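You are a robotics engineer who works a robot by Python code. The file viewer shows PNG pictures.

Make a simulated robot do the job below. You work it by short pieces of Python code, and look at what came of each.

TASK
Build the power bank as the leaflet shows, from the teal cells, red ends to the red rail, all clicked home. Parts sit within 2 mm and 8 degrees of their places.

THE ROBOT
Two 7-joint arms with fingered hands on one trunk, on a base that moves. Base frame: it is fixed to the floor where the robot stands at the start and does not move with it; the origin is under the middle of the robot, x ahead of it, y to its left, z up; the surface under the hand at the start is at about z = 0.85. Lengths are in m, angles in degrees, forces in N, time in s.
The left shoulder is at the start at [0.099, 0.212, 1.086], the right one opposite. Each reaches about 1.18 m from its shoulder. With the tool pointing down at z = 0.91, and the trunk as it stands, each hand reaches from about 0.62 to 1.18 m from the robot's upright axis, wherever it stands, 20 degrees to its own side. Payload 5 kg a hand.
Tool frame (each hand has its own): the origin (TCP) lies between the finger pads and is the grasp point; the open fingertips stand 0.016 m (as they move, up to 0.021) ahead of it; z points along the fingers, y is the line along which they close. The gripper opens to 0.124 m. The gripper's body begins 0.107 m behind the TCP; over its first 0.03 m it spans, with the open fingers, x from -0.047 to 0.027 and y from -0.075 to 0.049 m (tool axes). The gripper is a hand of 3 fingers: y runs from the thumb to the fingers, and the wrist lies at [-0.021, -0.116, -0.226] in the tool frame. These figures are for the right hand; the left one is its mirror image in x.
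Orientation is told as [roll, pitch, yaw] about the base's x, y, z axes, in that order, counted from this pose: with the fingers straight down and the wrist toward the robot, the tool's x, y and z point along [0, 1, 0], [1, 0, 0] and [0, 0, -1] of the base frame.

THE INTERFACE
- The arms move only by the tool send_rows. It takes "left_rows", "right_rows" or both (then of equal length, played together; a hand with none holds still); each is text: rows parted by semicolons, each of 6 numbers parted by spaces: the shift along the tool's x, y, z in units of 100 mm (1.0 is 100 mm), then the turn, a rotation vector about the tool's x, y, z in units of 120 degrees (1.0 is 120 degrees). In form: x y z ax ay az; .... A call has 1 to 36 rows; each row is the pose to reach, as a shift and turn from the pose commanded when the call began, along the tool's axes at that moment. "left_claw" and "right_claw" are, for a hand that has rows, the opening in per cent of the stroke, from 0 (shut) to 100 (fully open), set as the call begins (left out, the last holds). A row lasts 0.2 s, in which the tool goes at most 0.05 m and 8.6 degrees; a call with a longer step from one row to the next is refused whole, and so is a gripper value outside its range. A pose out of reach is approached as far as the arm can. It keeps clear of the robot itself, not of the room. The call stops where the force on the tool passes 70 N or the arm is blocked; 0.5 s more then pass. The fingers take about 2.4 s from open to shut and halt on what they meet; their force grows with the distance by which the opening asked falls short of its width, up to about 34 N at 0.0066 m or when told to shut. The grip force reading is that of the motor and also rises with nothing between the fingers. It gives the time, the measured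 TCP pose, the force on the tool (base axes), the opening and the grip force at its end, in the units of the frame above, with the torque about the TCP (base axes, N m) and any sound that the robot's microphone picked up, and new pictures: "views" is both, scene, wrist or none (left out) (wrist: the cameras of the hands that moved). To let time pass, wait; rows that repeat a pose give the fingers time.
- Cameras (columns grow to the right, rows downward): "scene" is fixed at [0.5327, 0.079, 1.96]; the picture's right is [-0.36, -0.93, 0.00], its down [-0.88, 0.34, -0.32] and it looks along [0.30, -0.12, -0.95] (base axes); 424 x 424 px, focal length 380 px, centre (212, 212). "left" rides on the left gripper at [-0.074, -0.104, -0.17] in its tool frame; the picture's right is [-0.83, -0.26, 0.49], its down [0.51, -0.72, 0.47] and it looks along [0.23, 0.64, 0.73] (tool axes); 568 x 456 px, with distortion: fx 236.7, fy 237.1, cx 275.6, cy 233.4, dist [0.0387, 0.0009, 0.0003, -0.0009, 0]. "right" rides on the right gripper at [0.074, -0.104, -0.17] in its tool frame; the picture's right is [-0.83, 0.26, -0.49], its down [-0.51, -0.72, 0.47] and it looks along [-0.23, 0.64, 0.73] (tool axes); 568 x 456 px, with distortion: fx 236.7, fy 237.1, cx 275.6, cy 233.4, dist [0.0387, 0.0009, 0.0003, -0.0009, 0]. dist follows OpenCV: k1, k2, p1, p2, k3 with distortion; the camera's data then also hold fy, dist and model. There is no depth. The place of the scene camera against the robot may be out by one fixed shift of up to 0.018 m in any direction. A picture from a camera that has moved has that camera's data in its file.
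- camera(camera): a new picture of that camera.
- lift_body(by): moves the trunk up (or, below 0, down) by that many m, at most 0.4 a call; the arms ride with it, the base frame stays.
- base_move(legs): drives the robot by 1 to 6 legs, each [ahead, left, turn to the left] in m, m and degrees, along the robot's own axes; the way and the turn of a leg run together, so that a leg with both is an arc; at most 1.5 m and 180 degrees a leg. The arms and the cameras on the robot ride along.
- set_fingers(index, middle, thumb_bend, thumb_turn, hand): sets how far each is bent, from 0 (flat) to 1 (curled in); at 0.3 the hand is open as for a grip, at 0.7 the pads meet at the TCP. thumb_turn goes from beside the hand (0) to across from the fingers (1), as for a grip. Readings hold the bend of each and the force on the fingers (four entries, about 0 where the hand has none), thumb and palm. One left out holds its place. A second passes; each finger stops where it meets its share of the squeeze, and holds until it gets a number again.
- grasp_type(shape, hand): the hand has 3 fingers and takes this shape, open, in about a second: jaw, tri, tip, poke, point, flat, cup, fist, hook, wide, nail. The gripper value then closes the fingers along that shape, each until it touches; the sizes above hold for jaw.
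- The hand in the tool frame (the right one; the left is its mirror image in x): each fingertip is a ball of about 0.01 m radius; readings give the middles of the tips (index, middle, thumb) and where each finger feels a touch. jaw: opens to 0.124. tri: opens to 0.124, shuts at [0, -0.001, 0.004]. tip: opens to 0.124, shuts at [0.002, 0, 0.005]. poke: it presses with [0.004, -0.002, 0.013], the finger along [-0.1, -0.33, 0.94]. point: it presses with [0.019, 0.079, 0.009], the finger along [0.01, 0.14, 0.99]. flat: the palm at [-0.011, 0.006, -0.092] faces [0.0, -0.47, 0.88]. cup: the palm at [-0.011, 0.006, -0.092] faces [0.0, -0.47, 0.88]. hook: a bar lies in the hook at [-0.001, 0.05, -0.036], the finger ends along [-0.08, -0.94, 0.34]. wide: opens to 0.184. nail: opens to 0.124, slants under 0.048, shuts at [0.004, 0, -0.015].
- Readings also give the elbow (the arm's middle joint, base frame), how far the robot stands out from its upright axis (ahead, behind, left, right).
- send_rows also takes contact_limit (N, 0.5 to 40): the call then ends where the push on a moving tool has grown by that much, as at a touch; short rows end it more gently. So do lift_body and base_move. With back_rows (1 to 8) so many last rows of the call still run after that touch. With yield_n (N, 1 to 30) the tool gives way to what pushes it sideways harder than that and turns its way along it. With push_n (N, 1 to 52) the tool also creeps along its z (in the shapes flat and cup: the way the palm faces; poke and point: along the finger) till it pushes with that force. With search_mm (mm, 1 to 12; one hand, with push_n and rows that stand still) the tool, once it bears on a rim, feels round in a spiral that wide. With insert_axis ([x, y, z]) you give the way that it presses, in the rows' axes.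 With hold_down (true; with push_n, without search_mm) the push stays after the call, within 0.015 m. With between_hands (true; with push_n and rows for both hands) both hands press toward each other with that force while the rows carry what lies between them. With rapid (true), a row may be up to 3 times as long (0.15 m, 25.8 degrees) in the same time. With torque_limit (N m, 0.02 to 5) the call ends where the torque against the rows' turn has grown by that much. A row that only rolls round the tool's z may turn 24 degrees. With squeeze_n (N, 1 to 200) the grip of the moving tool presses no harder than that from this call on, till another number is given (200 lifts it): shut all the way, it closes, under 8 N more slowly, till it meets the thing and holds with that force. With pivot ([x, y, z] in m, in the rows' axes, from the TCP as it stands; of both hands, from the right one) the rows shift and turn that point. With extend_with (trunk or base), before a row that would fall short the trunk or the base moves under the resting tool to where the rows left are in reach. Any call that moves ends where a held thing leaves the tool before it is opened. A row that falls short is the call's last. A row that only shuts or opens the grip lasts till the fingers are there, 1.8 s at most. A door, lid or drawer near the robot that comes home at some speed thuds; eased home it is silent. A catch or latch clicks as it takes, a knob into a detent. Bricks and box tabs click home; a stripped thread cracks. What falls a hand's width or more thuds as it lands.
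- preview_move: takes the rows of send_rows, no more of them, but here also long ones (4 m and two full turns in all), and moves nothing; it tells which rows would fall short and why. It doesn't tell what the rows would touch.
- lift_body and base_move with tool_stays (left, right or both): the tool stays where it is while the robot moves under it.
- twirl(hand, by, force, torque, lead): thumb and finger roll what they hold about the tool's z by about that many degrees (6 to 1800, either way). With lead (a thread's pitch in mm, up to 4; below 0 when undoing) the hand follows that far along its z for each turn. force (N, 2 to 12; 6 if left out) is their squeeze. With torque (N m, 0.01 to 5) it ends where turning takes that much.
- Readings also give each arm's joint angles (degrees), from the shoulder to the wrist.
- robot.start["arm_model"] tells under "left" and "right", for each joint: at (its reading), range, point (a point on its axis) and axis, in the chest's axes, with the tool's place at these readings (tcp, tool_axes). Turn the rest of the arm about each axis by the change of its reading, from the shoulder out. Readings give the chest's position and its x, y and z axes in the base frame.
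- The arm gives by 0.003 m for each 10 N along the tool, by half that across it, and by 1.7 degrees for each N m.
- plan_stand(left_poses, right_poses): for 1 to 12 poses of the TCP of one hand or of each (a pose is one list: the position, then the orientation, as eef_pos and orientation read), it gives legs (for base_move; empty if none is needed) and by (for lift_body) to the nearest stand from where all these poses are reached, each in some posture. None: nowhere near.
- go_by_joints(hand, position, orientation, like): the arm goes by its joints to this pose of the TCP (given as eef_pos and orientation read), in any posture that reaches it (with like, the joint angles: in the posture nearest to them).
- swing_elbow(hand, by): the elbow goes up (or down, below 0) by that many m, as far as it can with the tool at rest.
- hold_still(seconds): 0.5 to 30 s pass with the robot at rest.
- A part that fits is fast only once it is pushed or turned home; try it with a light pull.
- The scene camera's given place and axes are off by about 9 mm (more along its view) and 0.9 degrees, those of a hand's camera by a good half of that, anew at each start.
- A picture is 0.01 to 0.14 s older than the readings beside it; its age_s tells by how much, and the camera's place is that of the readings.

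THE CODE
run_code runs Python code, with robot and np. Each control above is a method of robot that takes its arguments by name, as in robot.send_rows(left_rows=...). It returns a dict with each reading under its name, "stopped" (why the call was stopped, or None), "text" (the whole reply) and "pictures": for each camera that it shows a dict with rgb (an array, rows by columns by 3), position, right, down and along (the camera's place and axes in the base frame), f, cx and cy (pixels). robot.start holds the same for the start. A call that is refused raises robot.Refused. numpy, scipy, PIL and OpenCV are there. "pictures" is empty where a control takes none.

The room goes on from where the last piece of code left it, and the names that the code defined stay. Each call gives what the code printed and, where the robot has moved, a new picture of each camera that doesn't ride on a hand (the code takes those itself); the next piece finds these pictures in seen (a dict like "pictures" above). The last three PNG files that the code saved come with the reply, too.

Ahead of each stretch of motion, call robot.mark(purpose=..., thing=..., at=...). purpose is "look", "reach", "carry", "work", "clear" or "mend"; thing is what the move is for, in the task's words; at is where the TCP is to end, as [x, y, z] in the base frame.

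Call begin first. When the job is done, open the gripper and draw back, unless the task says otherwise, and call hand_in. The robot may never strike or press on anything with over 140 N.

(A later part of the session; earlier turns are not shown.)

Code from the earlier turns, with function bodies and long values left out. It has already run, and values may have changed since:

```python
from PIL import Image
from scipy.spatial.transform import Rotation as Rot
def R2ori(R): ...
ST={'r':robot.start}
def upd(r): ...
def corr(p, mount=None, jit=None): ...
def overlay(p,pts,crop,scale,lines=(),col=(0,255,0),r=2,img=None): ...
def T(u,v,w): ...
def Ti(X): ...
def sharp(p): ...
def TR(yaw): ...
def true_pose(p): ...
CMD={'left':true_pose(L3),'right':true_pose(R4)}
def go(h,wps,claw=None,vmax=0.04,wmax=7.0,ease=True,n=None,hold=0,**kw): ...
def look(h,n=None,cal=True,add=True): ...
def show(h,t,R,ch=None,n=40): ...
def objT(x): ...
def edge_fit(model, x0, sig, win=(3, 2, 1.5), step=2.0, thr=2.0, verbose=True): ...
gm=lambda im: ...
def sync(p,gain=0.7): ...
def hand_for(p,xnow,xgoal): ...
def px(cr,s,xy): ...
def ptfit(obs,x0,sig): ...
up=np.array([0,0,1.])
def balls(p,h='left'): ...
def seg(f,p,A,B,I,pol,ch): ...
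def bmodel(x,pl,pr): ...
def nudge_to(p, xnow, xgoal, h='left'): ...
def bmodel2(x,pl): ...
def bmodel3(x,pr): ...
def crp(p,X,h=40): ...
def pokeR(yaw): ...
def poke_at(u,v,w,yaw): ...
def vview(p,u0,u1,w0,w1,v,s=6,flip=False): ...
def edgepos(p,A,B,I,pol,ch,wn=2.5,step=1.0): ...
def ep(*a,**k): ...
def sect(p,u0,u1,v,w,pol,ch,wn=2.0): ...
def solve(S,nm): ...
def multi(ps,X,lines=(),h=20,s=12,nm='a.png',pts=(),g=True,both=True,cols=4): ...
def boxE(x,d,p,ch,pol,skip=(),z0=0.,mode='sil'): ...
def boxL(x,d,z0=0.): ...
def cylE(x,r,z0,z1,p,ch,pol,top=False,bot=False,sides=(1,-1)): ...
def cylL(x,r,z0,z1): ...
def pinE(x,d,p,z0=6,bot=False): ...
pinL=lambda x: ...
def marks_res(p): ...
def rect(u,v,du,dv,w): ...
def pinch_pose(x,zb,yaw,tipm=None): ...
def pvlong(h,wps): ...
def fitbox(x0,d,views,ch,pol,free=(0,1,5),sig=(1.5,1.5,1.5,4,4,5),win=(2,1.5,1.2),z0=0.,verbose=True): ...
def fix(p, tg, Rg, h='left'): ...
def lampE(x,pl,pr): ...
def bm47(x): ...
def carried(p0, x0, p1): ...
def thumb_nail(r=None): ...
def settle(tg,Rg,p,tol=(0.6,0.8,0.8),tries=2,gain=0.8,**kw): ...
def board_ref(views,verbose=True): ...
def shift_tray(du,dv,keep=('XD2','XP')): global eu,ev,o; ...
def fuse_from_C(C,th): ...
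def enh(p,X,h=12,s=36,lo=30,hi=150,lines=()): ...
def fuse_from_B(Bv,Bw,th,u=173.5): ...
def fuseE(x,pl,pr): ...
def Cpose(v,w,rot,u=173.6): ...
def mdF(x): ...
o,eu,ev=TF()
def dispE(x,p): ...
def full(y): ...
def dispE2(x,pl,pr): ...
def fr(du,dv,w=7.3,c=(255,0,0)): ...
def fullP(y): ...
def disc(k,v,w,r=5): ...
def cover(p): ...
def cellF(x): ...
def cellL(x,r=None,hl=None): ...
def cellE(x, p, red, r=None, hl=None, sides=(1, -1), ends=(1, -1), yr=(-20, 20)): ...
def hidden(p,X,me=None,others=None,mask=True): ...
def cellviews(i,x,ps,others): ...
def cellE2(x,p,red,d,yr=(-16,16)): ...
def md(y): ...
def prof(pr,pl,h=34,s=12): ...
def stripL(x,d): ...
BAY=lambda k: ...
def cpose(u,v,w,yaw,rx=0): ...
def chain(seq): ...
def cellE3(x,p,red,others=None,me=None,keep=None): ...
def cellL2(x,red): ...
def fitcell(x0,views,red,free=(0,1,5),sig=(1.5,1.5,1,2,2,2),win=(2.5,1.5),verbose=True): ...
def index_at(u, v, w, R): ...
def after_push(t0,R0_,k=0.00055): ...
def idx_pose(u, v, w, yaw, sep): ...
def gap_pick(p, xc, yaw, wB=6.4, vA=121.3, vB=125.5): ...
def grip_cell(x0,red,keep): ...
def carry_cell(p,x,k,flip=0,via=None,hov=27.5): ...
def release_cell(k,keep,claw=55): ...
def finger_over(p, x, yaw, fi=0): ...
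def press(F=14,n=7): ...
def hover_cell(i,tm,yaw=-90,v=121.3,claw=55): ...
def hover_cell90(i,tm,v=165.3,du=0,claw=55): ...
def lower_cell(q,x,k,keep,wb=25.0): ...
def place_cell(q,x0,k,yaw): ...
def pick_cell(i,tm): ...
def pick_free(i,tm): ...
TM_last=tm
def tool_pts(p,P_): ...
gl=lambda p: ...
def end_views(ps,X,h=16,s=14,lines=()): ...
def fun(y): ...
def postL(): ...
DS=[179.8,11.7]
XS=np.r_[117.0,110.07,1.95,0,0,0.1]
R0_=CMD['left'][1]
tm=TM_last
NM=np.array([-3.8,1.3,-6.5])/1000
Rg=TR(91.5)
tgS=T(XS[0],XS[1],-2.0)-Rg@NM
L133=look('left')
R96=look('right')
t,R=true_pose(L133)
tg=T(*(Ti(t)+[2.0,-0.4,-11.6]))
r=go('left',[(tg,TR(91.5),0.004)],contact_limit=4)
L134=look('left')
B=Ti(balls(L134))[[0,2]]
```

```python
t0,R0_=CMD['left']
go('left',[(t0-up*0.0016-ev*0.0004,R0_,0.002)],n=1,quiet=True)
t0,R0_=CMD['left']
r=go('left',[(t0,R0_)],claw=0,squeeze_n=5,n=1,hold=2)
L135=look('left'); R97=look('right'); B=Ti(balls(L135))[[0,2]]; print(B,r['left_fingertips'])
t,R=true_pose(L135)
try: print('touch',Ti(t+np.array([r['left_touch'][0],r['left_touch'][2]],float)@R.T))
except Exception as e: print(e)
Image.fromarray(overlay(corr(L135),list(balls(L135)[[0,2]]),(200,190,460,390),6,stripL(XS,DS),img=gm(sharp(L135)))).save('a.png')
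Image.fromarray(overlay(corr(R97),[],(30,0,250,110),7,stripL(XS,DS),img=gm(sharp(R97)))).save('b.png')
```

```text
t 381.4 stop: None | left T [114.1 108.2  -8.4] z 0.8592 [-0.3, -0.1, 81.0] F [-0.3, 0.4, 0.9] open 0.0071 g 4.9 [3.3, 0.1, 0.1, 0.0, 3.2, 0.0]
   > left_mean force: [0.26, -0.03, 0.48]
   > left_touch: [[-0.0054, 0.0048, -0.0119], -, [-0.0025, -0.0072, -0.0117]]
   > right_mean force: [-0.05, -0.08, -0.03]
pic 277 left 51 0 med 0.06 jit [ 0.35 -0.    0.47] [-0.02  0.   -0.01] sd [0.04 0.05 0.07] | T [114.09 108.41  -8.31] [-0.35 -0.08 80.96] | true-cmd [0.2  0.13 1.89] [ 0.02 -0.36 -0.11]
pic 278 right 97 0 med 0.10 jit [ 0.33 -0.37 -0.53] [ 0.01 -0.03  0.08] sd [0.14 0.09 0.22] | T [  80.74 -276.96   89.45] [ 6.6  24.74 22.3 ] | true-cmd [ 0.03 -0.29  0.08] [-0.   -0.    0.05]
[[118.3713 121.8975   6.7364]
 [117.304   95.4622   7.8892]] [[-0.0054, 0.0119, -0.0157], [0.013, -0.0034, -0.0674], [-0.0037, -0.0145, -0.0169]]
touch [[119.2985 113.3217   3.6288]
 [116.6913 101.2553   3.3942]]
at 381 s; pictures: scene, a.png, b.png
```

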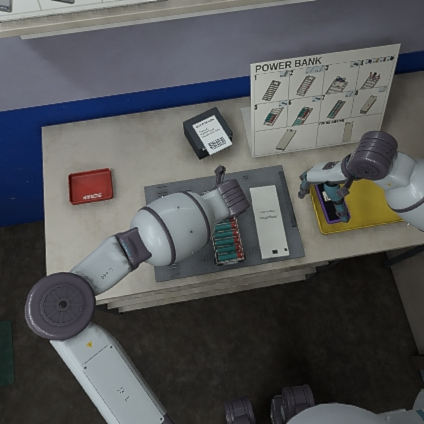

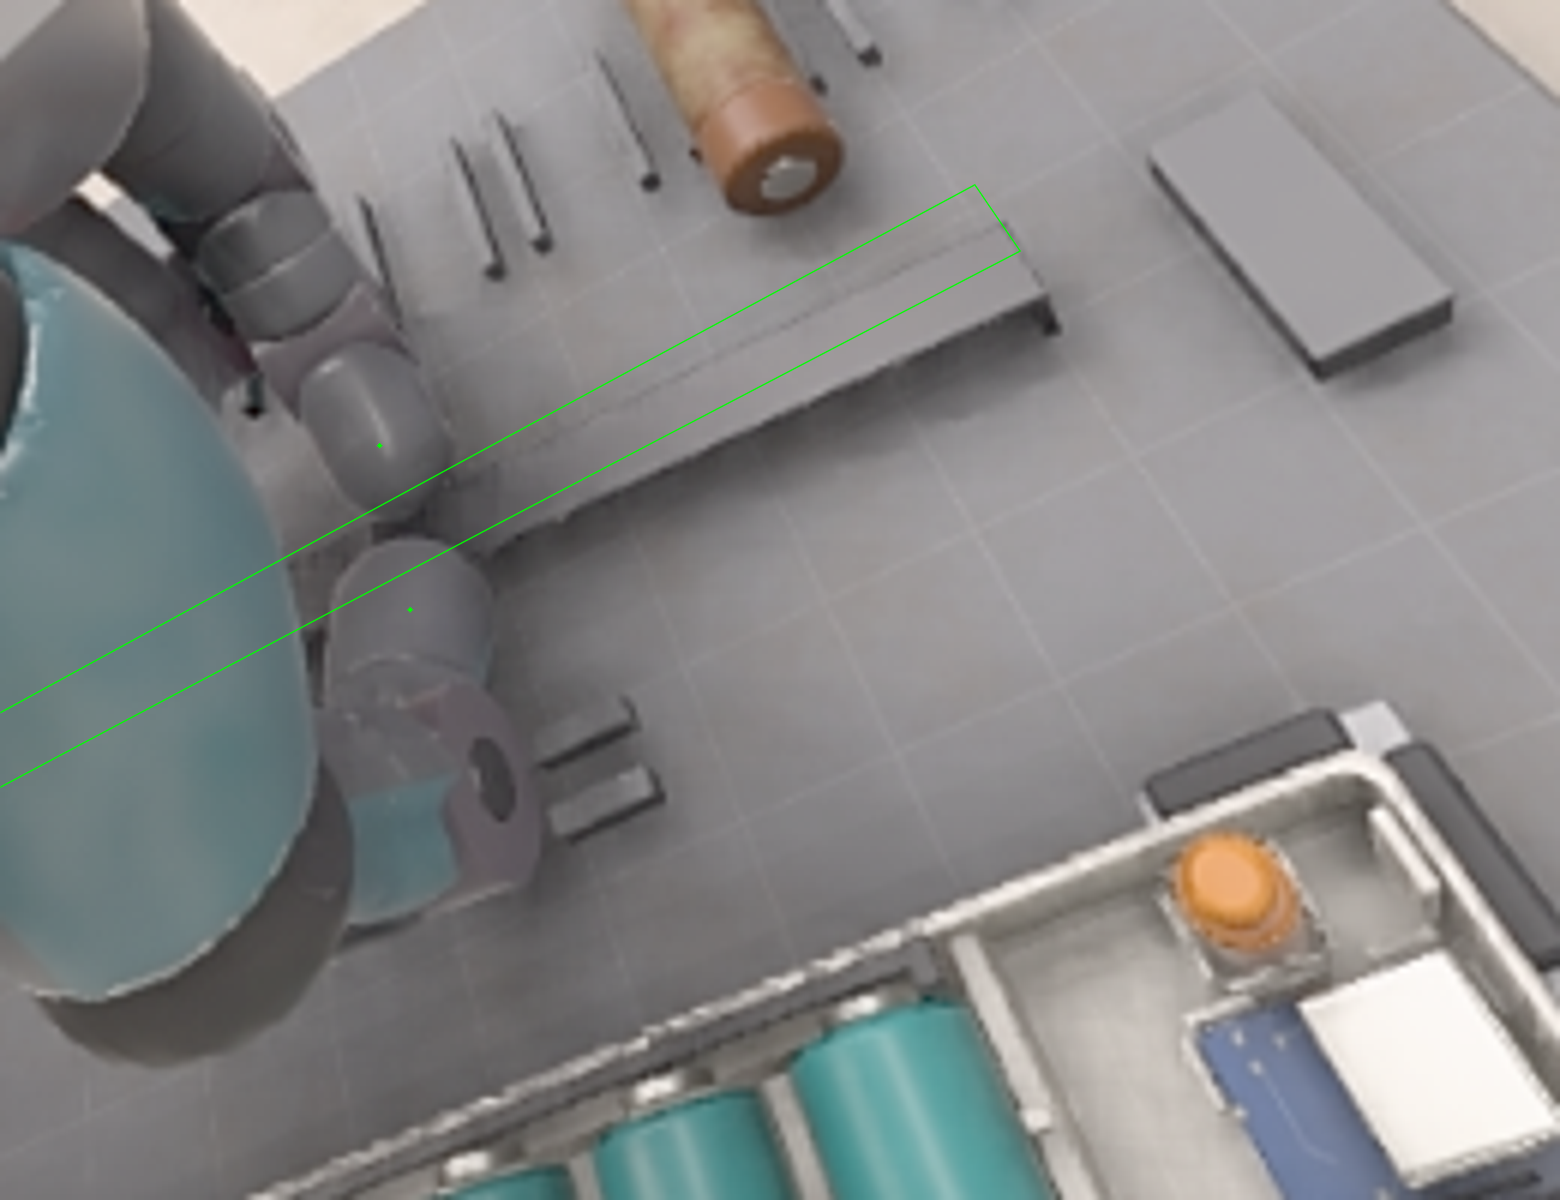

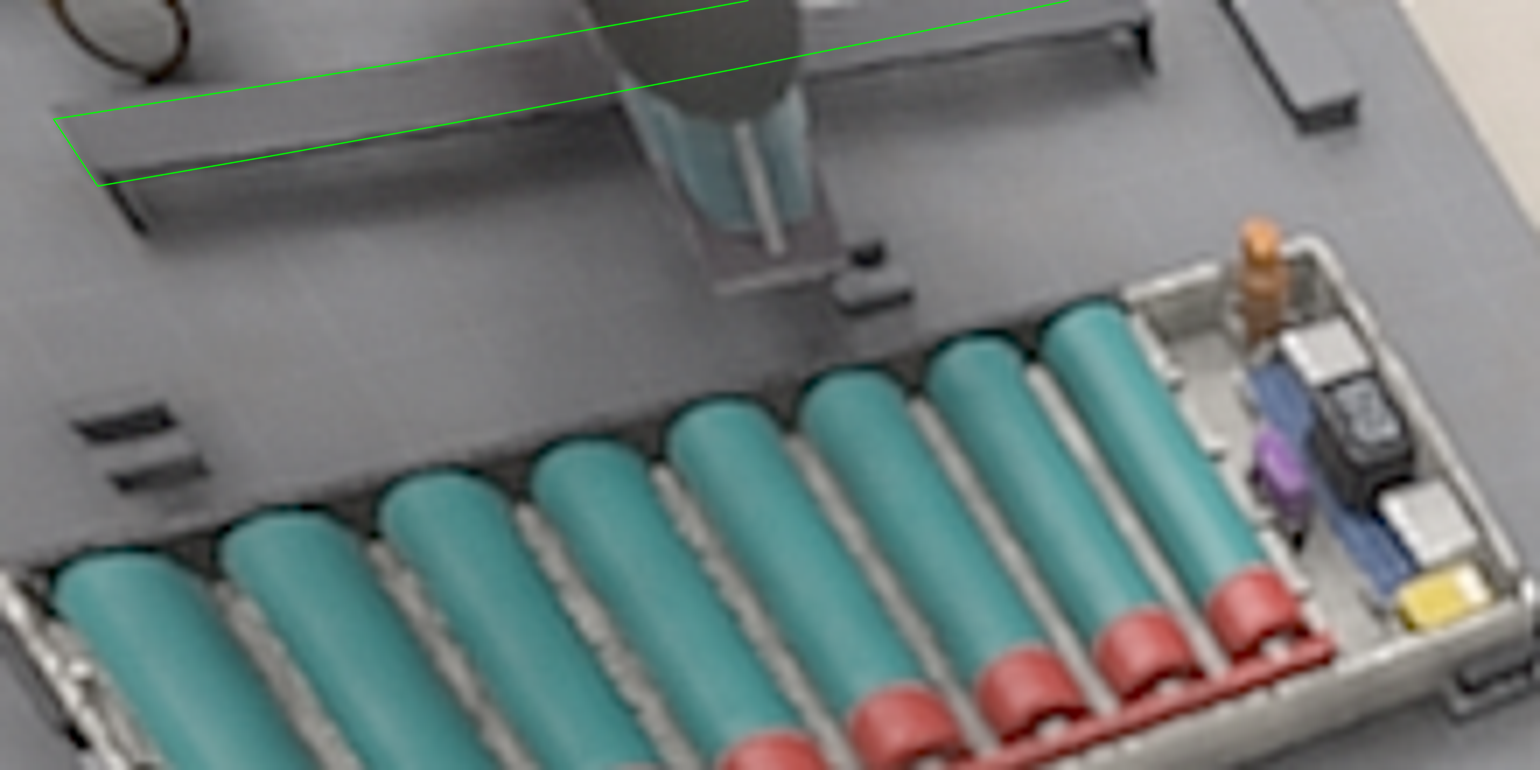

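```python
a_,b_,H_=DS[0]/2,DS[1]/2,9.95
cl=(200,190,460,390); cr=(30,0,250,110)
obs=[(L135,(a_,-b_,0),px(cl,6,(1048,296))),(L135,(a_,b_,0),px(cl,6,(1004,222))),(L135,(a_,-b_,-H_),px(cl,6,(1060,331))),
     (R97,(-a_,-b_,0),px(cr,7,(98,175))),(R97,(-a_,-b_,-H_),px(cr,7,(143,237))),(R97,(a_,-b_,0),px(cr,7,(1148,17))),(R97,(a_,-b_,-H_),px(cr,7,(1153,73)))]
x0=ptfit(obs,np.r_[117,108,2.5,0,0,-2.5],[2,3,2,5,2,3])
def stripL2(x):
    f=objT(x); L_=stripL(x,DS)
    for s in (-1,1): L_.append(f(np.array([[s*a_,-b_,0],[s*a_,-b_,-H_],[s*a_,b_,-H_],[s*a_,b_,0]])))
    return L_
def stripE_mat(x,pl,pr):
    f=objT(x)
    return [seg(f,pl,(16,-b_,0),(86,-b_,0),(0,1,0),1,'g'),seg(f,pr,(-85,-b_,0),(-20,-b_,0),(0,1,0),1,'g'),seg(f,pr,(25,-b_,0),(85,-b_,0),(0,1,0),1,'g'),
            seg(f,pl,(a_,-b_,-2),(a_,-b_,-H_+1),(-1,0,0),-1,'g'),seg(f,pr,(-a_,-b_,-2),(-a_,-b_,-H_+1),(1,0,0),-1,'g'),seg(f,pr,(a_,-b_,-2),(a_,-b_,-H_+1),(-1,0,0),-1,'g')]
xS135=edge_fit(lambda x:stripE_mat(x,L135,R97),x0,[.5,.5,.5,1.5,.4,.4],win=(1.5,1.2))
print('before the grip:'); xb=edge_fit(lambda x:stripE_mat(x,L133,R96),XS,[.5,.5,.5,1.5,.4,.4],win=(1.5,1.2))
Image.fromarray(overlay(corr(L135),[],cl,6,stripL2(xS135),img=gm(sharp(L135)))).save('a.png')
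Image.fromarray(overlay(corr(R97),[],cr,7,stripL2(xS135),img=gm(sharp(R97)))).save('b.png')
```

```text
[117.29 109.56  -0.     1.02  -1.32  -4.07] res [-0.4 -0.2  0.  -0.2  0.2 -0.4 -0.5  0.4 -0.7  0.3  0.8  0.2  0.8  0.1]
x [117.2  109.32   0.97   0.99  -1.23  -4.16] 
sd [0.09 0.24 0.26 1.4  0.2  0.22]
277:45/-0.21 278:31/0.02 278:23/0.13 277:2/-0.01 278:4/0.14 278:3/0.58
before the grip:
x [117.11 109.75   2.21   0.59  -0.07  -0.1 ] 
sd [0.1  0.23 0.25 1.4  0.21 0.22]
274:43/-0.09 275:31/-0.03 275:13/0.08 274:2/0.10 275:4/0.19 275:2/0.34
at 381 s; pictures: a.png, b.png
```

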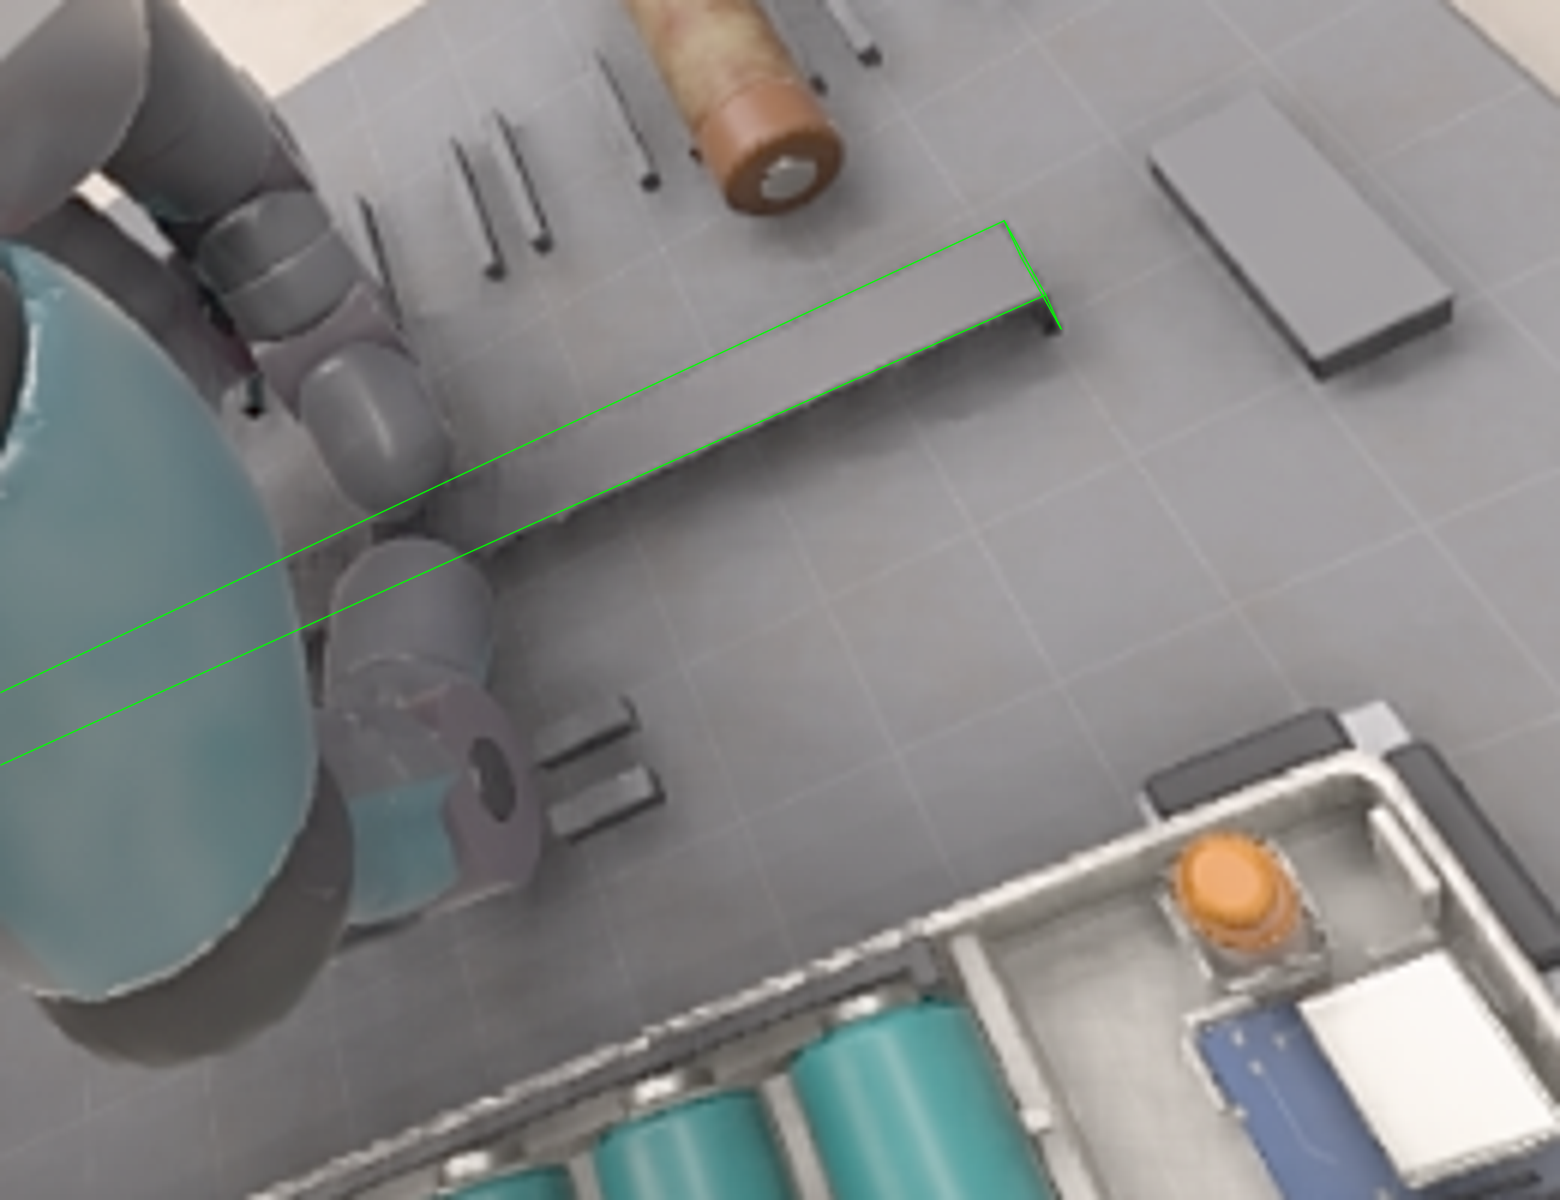

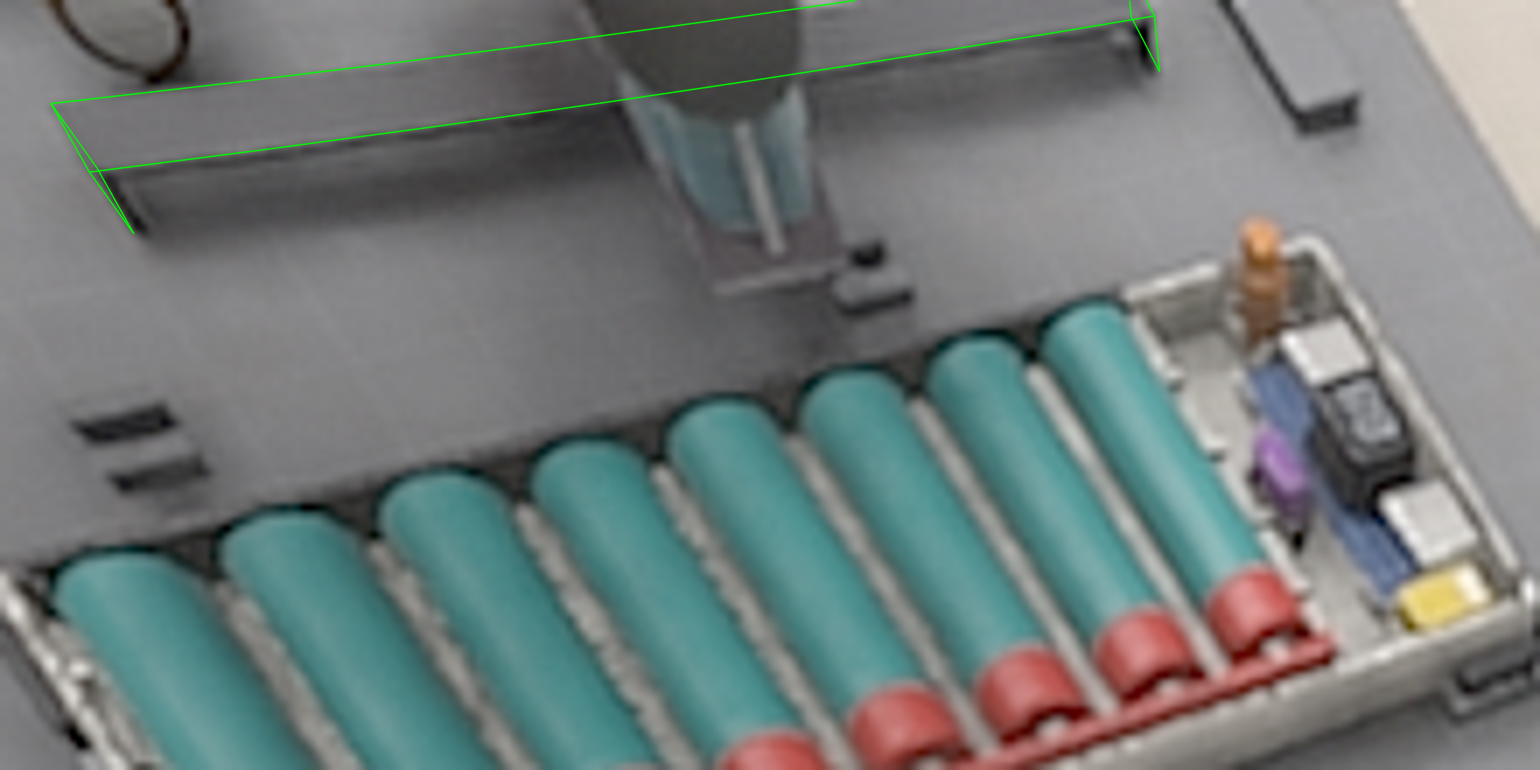

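```python
xS135=np.r_[117.2,107.8,3.3,0.5,-0.3,-3.2]
tg,Rg=hand_for(L135,xS135,np.r_[77.0,14.7,27.5,0,0,-180]); print(Ti(tg),R2ori(Rg))
sync(L135,0.7); t0,R0_=CMD['left']
robot.mark(purpose='carry',thing='left strip',at=list(np.round(tg-up*0.007,4)))
Rm=Rot.from_rotvec(up*np.radians(-88)).as_matrix()@R0_
go('left',[(t0+up*0.010,R0_,0.007),(t0+up*0.040,R0_,0.02),((t0+tg)/2*[1,1,0]+up*(tg[2]+0.018),Rm,0.035),(tg+up*0.012,Rg,0.035),(tg,Rg,0.008)],wmax=8.2)
L136=look('left'); R98=look('right'); x0=carried(L135,xS135,L136); x0[5]=(x0[5]+360)%360-180; x0[3:5]*=-1; print(x0,ST['r']['left_joint angles'])
Image.fromarray(overlay(corr(L136),[],(200,170,460,370),6,stripL2(x0)+[(l,(255,0,0)) for l in postL()],img=gm(sharp(L136)))).save('a.png')
Image.fromarray(overlay(corr(R98),[],(20,20,250,150),7,stripL2(x0)+[(l,(255,0,0)) for l in postL()],img=gm(sharp(R98)))).save('b.png')
```

```text
[80.2004 14.3651 15.9023] [ -0.0152   0.3949 -95.8365]
t 387.1 stop: None | left T [80.2 15.7 15.9] z 0.8835 [-0.5, 0.3, -95.7] F [-0.3, -0.3, 1.2] open 0.0022 g 4.9 [3.6, 0.0, 0.0, 0.0, 10.4, 0.0]
   > left_touch: [[-0.0038, 0.0029, -0.0073], -, [-0.0066, -0.0092, -0.0063]]
pic 279 left 90 0 med 0.08 jit [ 1.24 -0.    0.82] [-0.   -0.05 -0.  ] sd [0.03 0.03 0.07] | T [81.33 15.52 16.61] [ -0.41   0.31 -95.72] | true-cmd [1.13 1.16 0.71] [-0.04  0.4   0.12]
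pic 280 right 119 0 med 0.11 jit [ 0.39 -0.38 -0.47] [0.01 0.01 0.08] sd [0.13 0.08 0.21] | T [  80.96 -276.85   89.26] [ 6.62 24.8  22.31] | true-cmd [ 0.25 -0.18 -0.12] [-0.    0.05  0.06]
[78.2087 15.8734 28.2306 -0.1144  0.386   0.1213] [135.7, 48.6, -100.9, 106.0, 116.7, -53.9, -36.7]
at 387 s; pictures: scene, a.png, b.png
```

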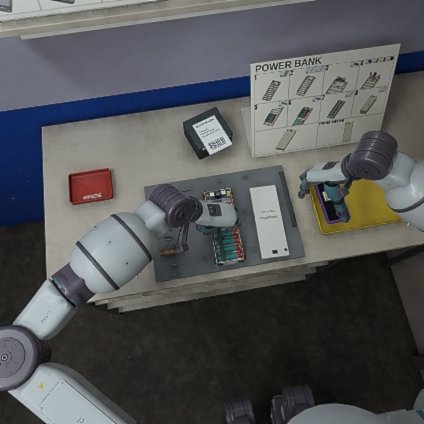

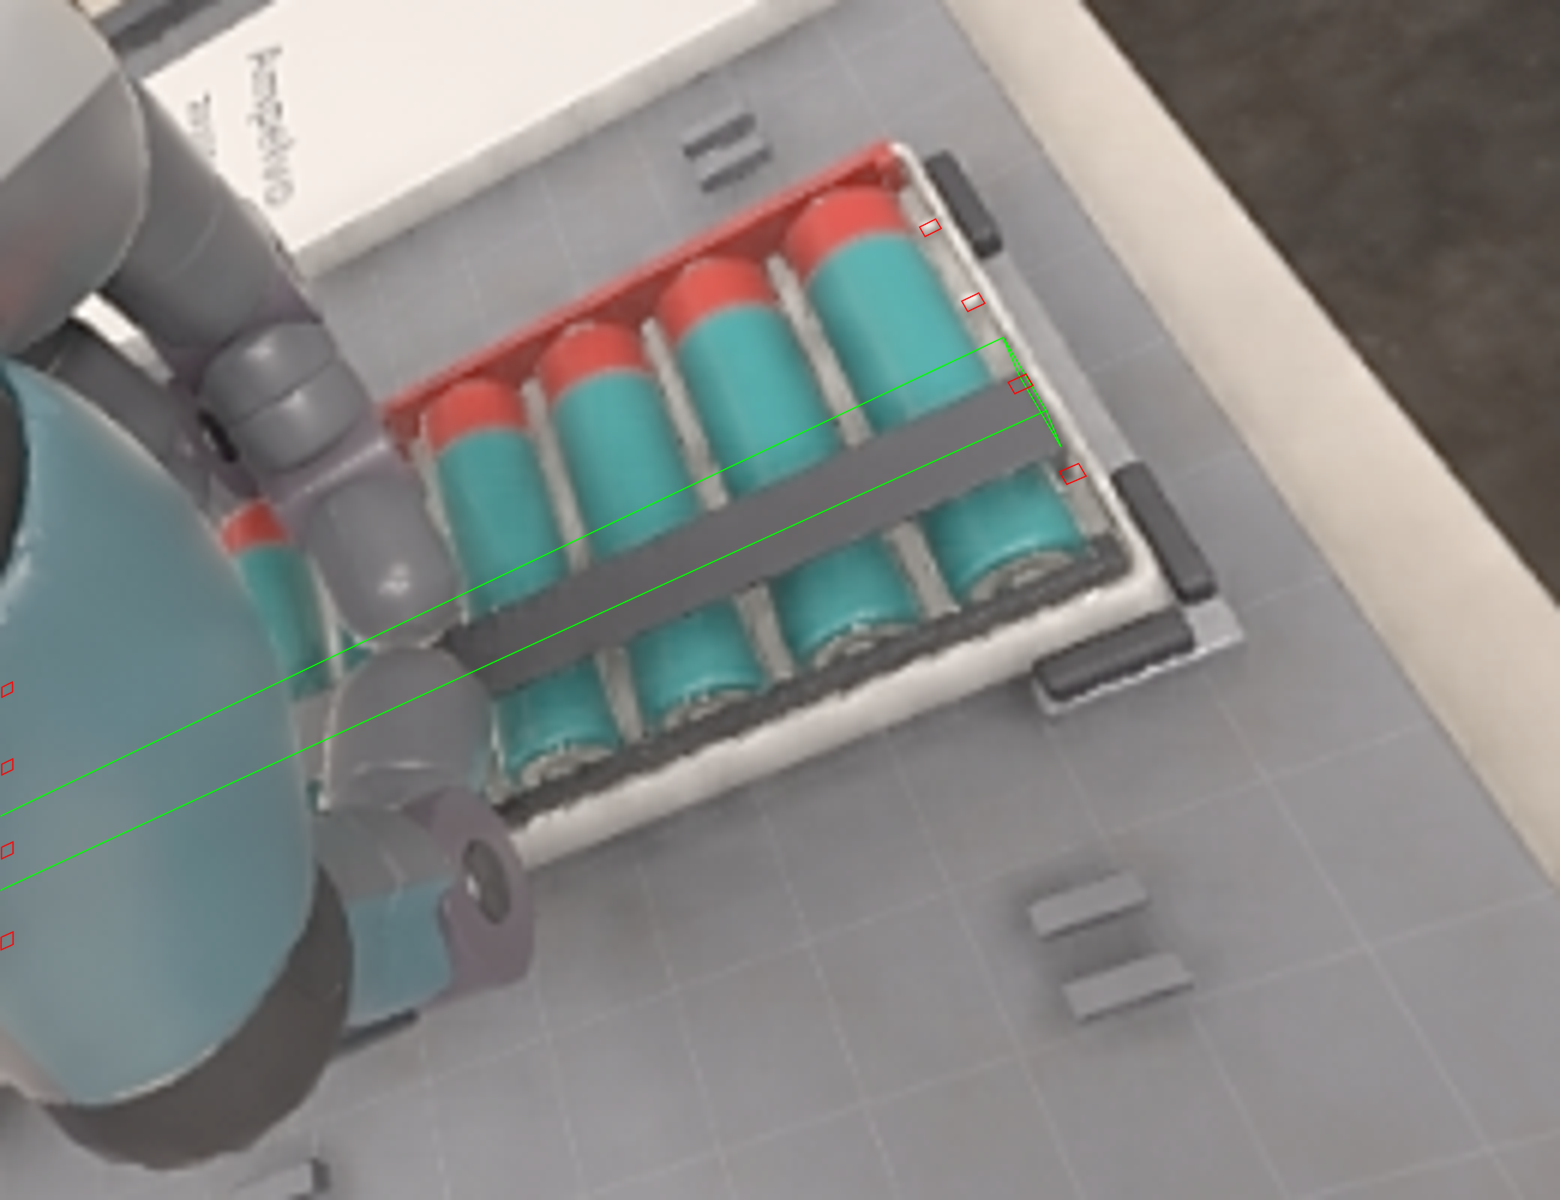

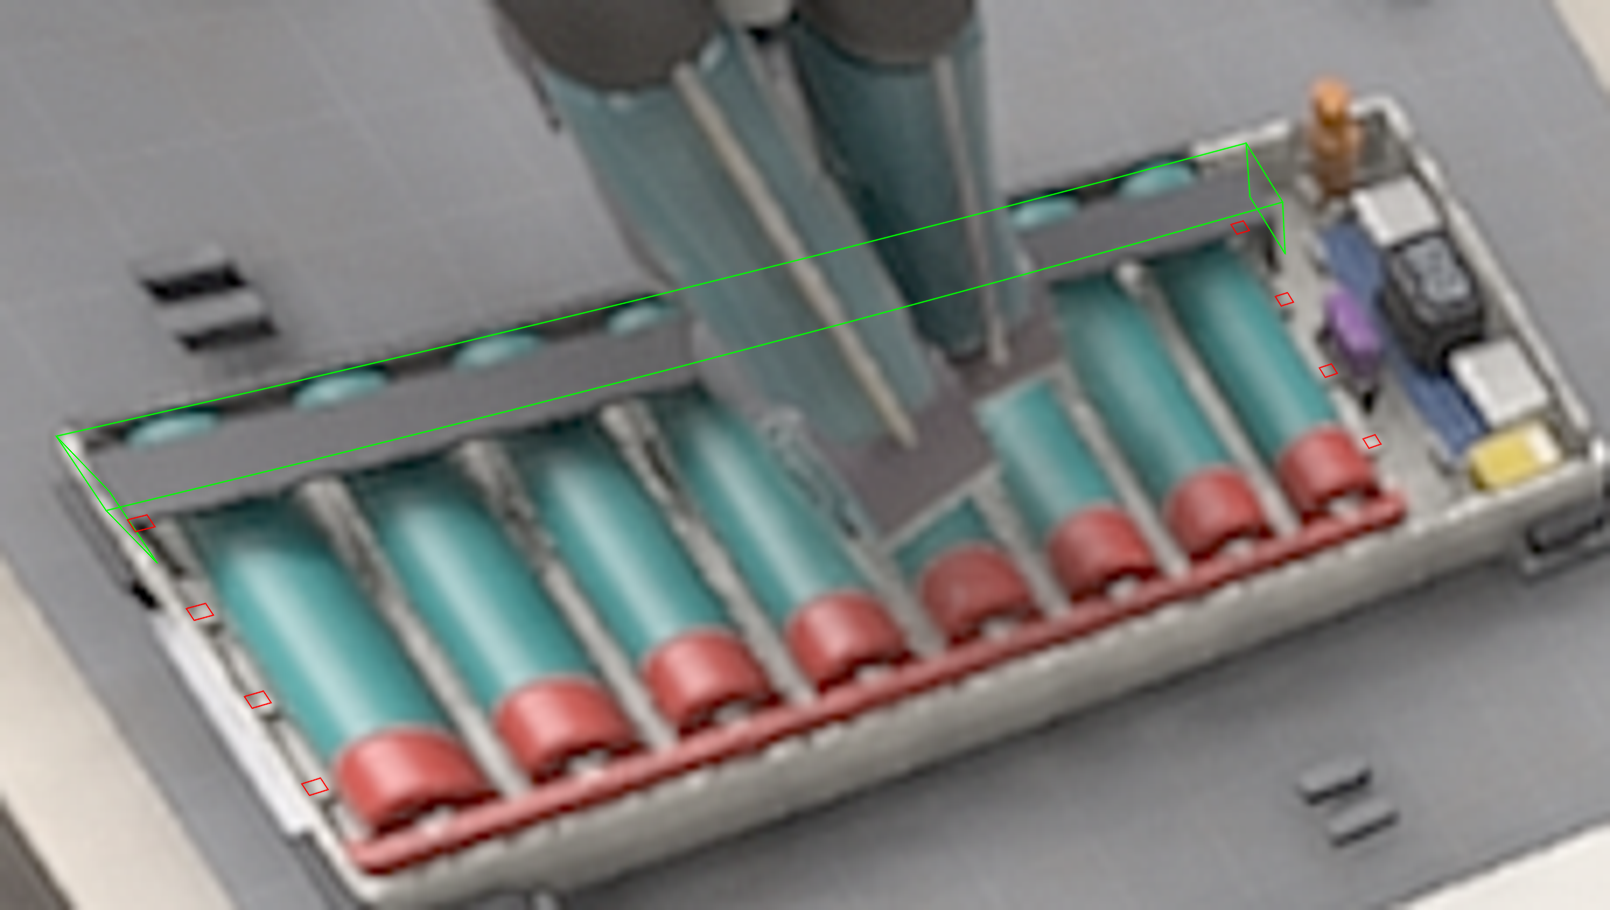

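```python
def stripE(x,pl,pr,rn=(-86,-22),rf=(48,80),outer=True):
    f=objT(x); tp_=-0.8
    E=[seg(f,pl,(-86,-b_,0),(-18,-b_,0),(0,1,0),-1,'teal'),seg(f,pl,(-84,b_,tp_),(-18,b_,tp_),(0,-1,0),-1,'teal'),
       seg(f,pl,(-a_,-b_+1,0),(-a_,b_-1,0),(1,0,0),-1,'g')]
    if pr is not None:
        E+=[seg(f,pr,(rn[0],b_,0),(rn[1],b_,0),(0,-1,0),-1,'teal'),seg(f,pr,(rf[0],b_,0),(rf[1],b_,0),(0,-1,0),-1,'teal'),
            seg(f,pr,(rn[0],-b_,0),(rn[1],-b_,0),(0,1,0),1,'red'),seg(f,pr,(rf[0],-b_,0),(rf[1],-b_,0),(0,1,0),1,'red'),
            seg(f,pr,(-a_,-b_+1,0),(-a_,b_-1,0),(1,0,0),-1,'g'),seg(f,pr,(a_,-b_+1,0),(a_,b_-1,0),(-1,0,0),-1,'g')]
    return E
x0=np.r_[77.5,16.8,22.3,0,0,0]
xS136=edge_fit(lambda x:stripE(x,L136,R98),x0,[2,2,2,3,1.5,1.5],win=(3,2,1.5),thr=6)
def ends(x): f=objT(x); return np.round([Ti(f((s*(a_-1.2),0,-H_))) for s in (-1,1)],2)
print(ends(xS136))
def show_strip(pl,pr,x,nm='a.png'):
    Ls=stripL2(x)+[(l,(255,0,0)) for l in postL()]; f=objT(x)
    P_=[(pl,f((-a_,0,-4))),(pr,f((-a_,0,-4))),(pr,f((a_,0,-4)))]
    Image.fromarray(np.vstack([np.hstack([overlay(corr(p),[],crp(p,X,18),15,L_,img=gm(sharp(p))) for p,X in P_]) for L_ in (Ls,[])])).save(nm)
show_strip(L136,R98,xS136)
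```

```text
x [77.31 17.32 22.79 -5.17 -0.09 -0.38] 
sd [0.08 0.13 0.14 1.   0.13 0.12]
279:36/-0.32 279:33/-0.29 279:6/-0.19 280:21/-0.07 280:9/-0.02 - 280:3/-0.36 280:5/1.08 280:1/-0.16
[[-11.38  17.01  12.74]
 [166.01  15.84  13.02]]
at 387 s; pictures: a.png
```

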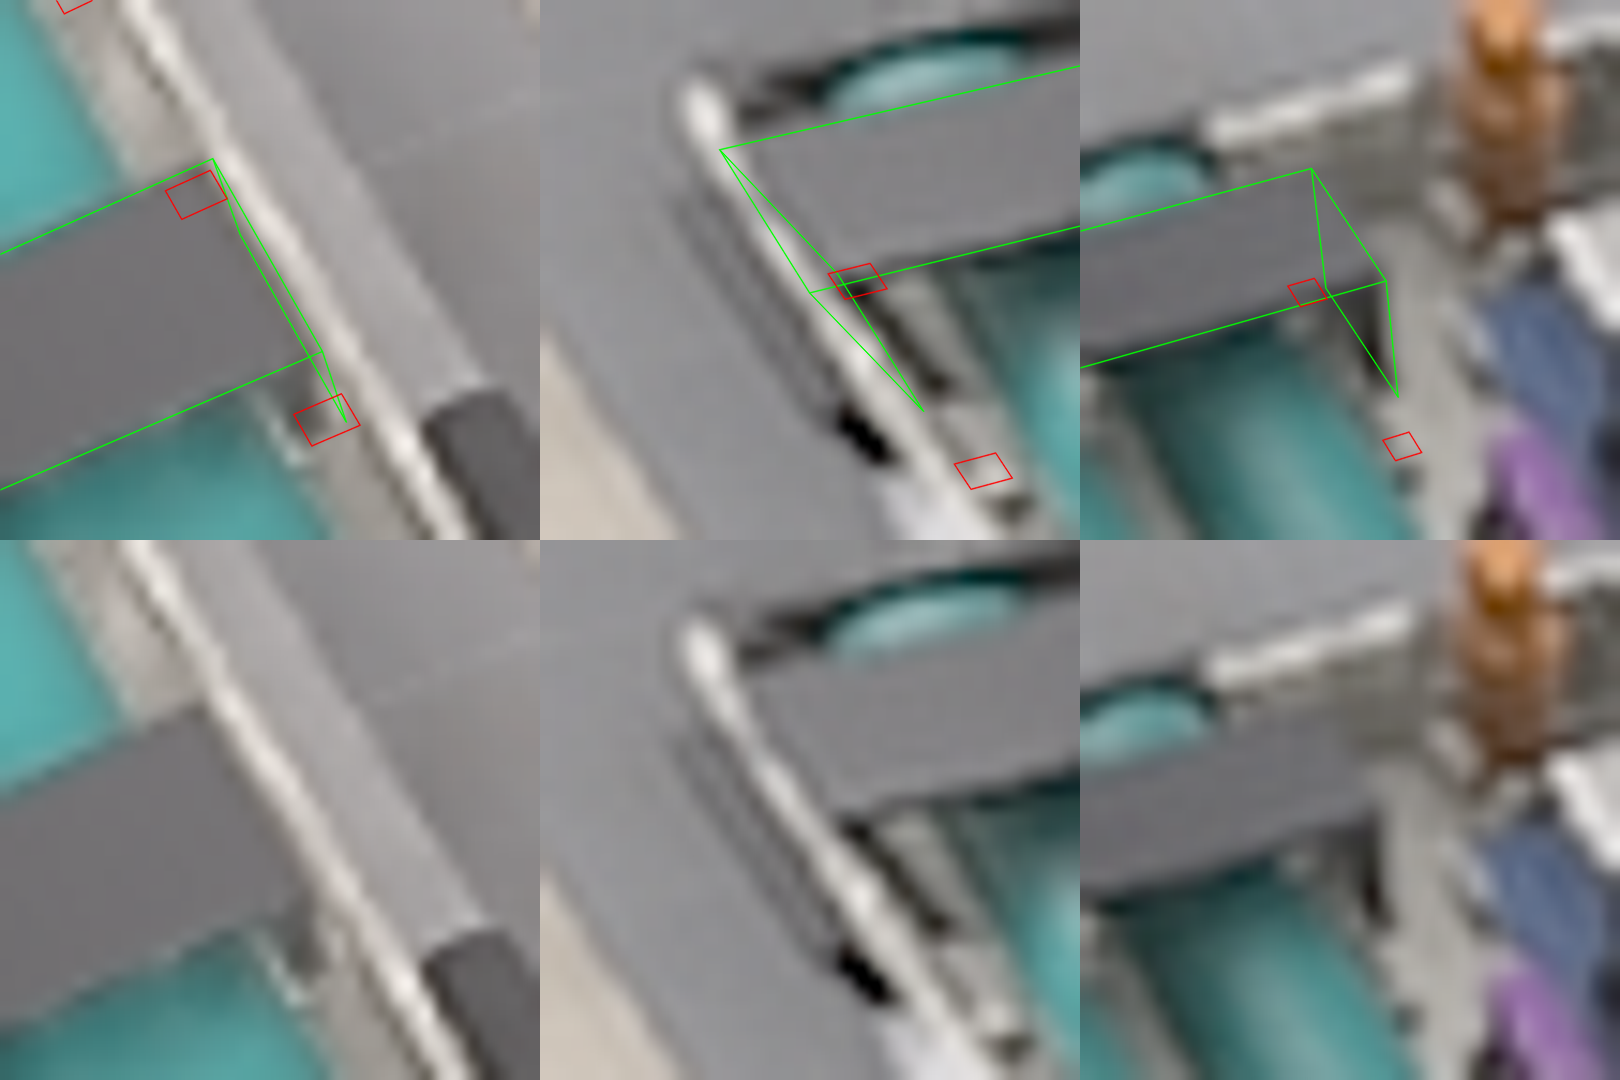

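```python
def goal_strip(vc,wbot,roll):
    # pose whose leg bottoms are centred at v=vc, w=wbot
    return np.r_[76.9,vc-H_*np.sin(np.radians(roll)),wbot+H_*np.cos(np.radians(roll)),roll,0,0]
g_=goal_strip(14.7,12.6,-1.5); print(ends(g_))
t1,R1=nudge_to(L136,xS136,g_); print(Ti(t1)-Ti(CMD['left'][0]))
r=go('left',[(t1,R1,0.002)],n=2)
L137=look('left'); R99=look('right'); x0=carried(L136,xS136,L137); print(x0)
xS137=edge_fit(lambda x:stripE(x,L137,R99),x0,[1,1,1,1,.7,.7],win=(2,1.5),thr=6); print(ends(xS137))
show_strip(L137,R99,xS137)
```

```text
[[-11.8  14.7  12.6]
 [165.6  14.7  12.6]]
[-0.4043 -1.9344 -0.3528]
t 387.9 stop: None | left T [80.6 13.3 16.1] z 0.8837 [-0.1, 3.9, -95.3] F [-0.5, -1.2, 0.7] open 0.0019 g 4.8 [4.6, 0.0, 0.0, 0.0, 10.1, 0.0]
   > left_touch: [[-0.0043, 0.0021, -0.0072], -, [-0.0075, -0.0086, -0.0064]]
pic 281 left 92 0 med 0.07 jit [0.15 0.14 0.58] [0.03 0.06 0.03] sd [0.04 0.03 0.07] | T [81.14 13.28 16.16] [ -0.13   3.98 -95.25] | true-cmd [1.35 0.85 0.62] [-0.05  0.35  0.22]
pic 282 right 116 0 med 0.11 jit [ 0.45 -0.66 -0.65] [0.05 0.01 0.08] sd [0.13 0.08 0.22] | T [  80.93 -277.14   89.33] [ 6.66 24.78 22.33] | true-cmd [ 0.22 -0.47 -0.04] [0.03 0.05 0.06]
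[77.1083 14.647  22.449  -1.493  -0.0407  0.0711]
x [77.32 14.61 22.73 -1.2  -0.01 -0.1 ] 
sd [0.08 0.12 0.13 0.78 0.12 0.11]
281:35/-0.24 281:34/-0.23 281:6/-0.21 282:27/-0.02 282:11/-0.12 - 282:5/-0.92 282:5/1.04 282:2/-0.29
[[-11.38  14.55  12.76]
 [166.02  14.25  12.8 ]]
at 388 s; pictures: scene, a.png
```

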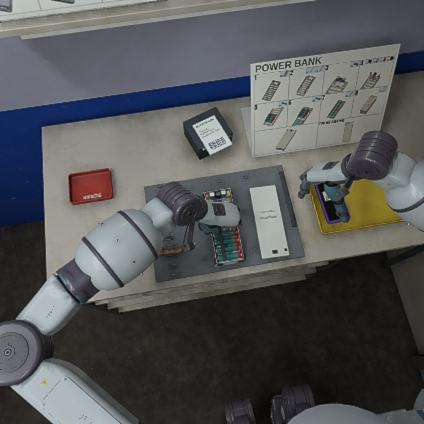

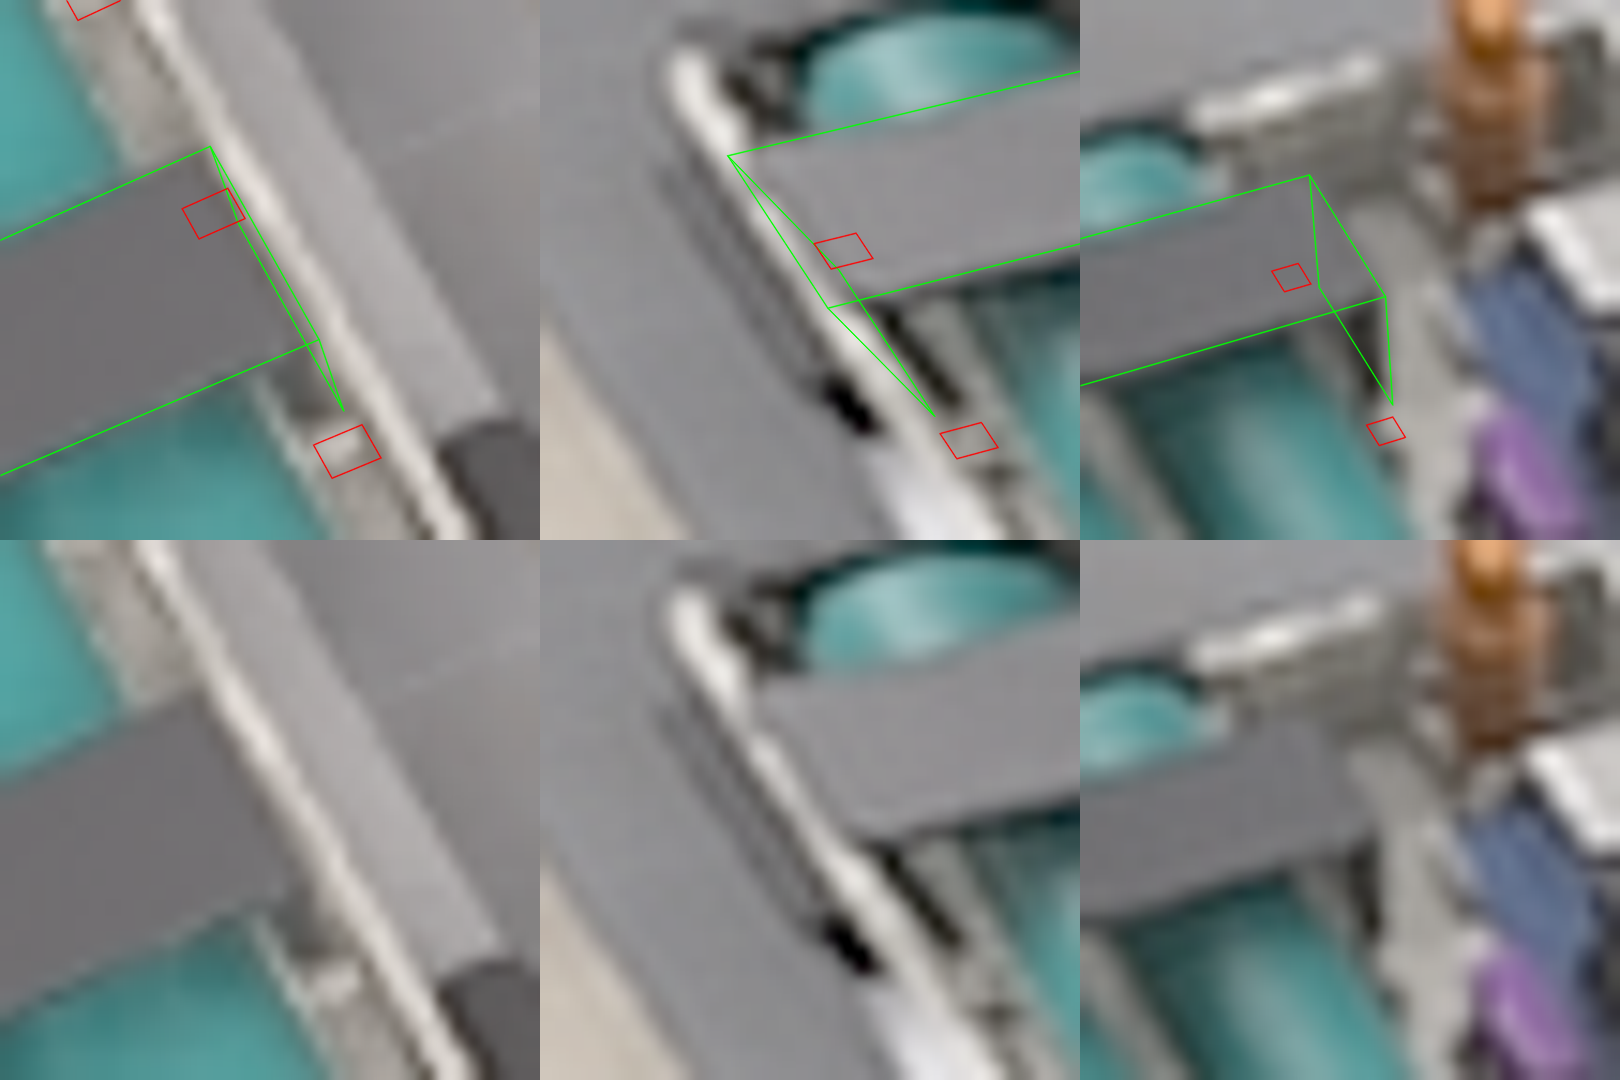

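```python
t0,R0_=CMD['left']
r=go('left',[(t0-up*0.0036+ev*0.0003-eu*0.0002,R0_,0.0015)],contact_limit=3)
L138=look('left'); R100=look('right'); x0=carried(L137,xS137,L138); print(x0)
xS138=edge_fit(lambda x:stripE(x,L138,R100),x0,[1,1,1,1.5,.7,.7],win=(2,1.5),thr=6); print(ends(xS138))
show_strip(L138,R100,xS138)
```

```text
t 389.1 stop: stopped in row 4 (left hand): the force on the tool changed by as much as was asked; the commanded pose now lies on the row's line, as far along as the tool got | left T [81.2 12.6 14.7] z 0.8823 [0.0, 3.9, -95.3] F [0.3, 0.2, 0.8] open 0.0019 g 5.4 [3.9, 0.0, 0.0, 0.0, 15.2, 0.1]
   > left_touch: [[-0.0038, 0.0032, -0.008], -, [-0.0061, -0.0088, -0.0063]]
   > stopped in row 4 (left hand): the force on the tool changed by as much as was asked; the commanded pose now lies on the row's line, as far along as the tool got
pic 283 left 93 0 med 0.08 jit [-0.27  0.52  0.17] [0.06 0.05 0.01] sd [0.04 0.03 0.07] | T [80.45 13.1  14.64] [ -0.04   3.98 -95.26] | true-cmd [-0.74  0.52 -0.06] [0.09 0.03 0.04]
pic 284 right 119 0 med 0.11 jit [ 0.45 -0.45 -0.41] [0.03 0.03 0.08] sd [0.13 0.08 0.22] | T [  80.81 -277.03   89.57] [ 6.65 24.8  22.32] | true-cmd [ 0.1  -0.36  0.19] [0.02 0.06 0.06]
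[76.6187 14.43   21.1979 -1.1921 -0.1026 -0.1105]
x [76.93 14.07 21.13  4.34 -1.19 -0.2 ] 
sd [0.08 0.13 0.14 0.64 0.14 0.13]
283:33/-0.47 283:32/-0.41 283:6/-0.23 284:27/-0.29 284:11/-0.16 284:15/-0.32 284:5/-0.23 284:5/0.69 284:2/-0.26
[[-11.54  15.13   9.36]
 [165.82  14.51  13.06]]
at 389 s; pictures: scene, a.png
```

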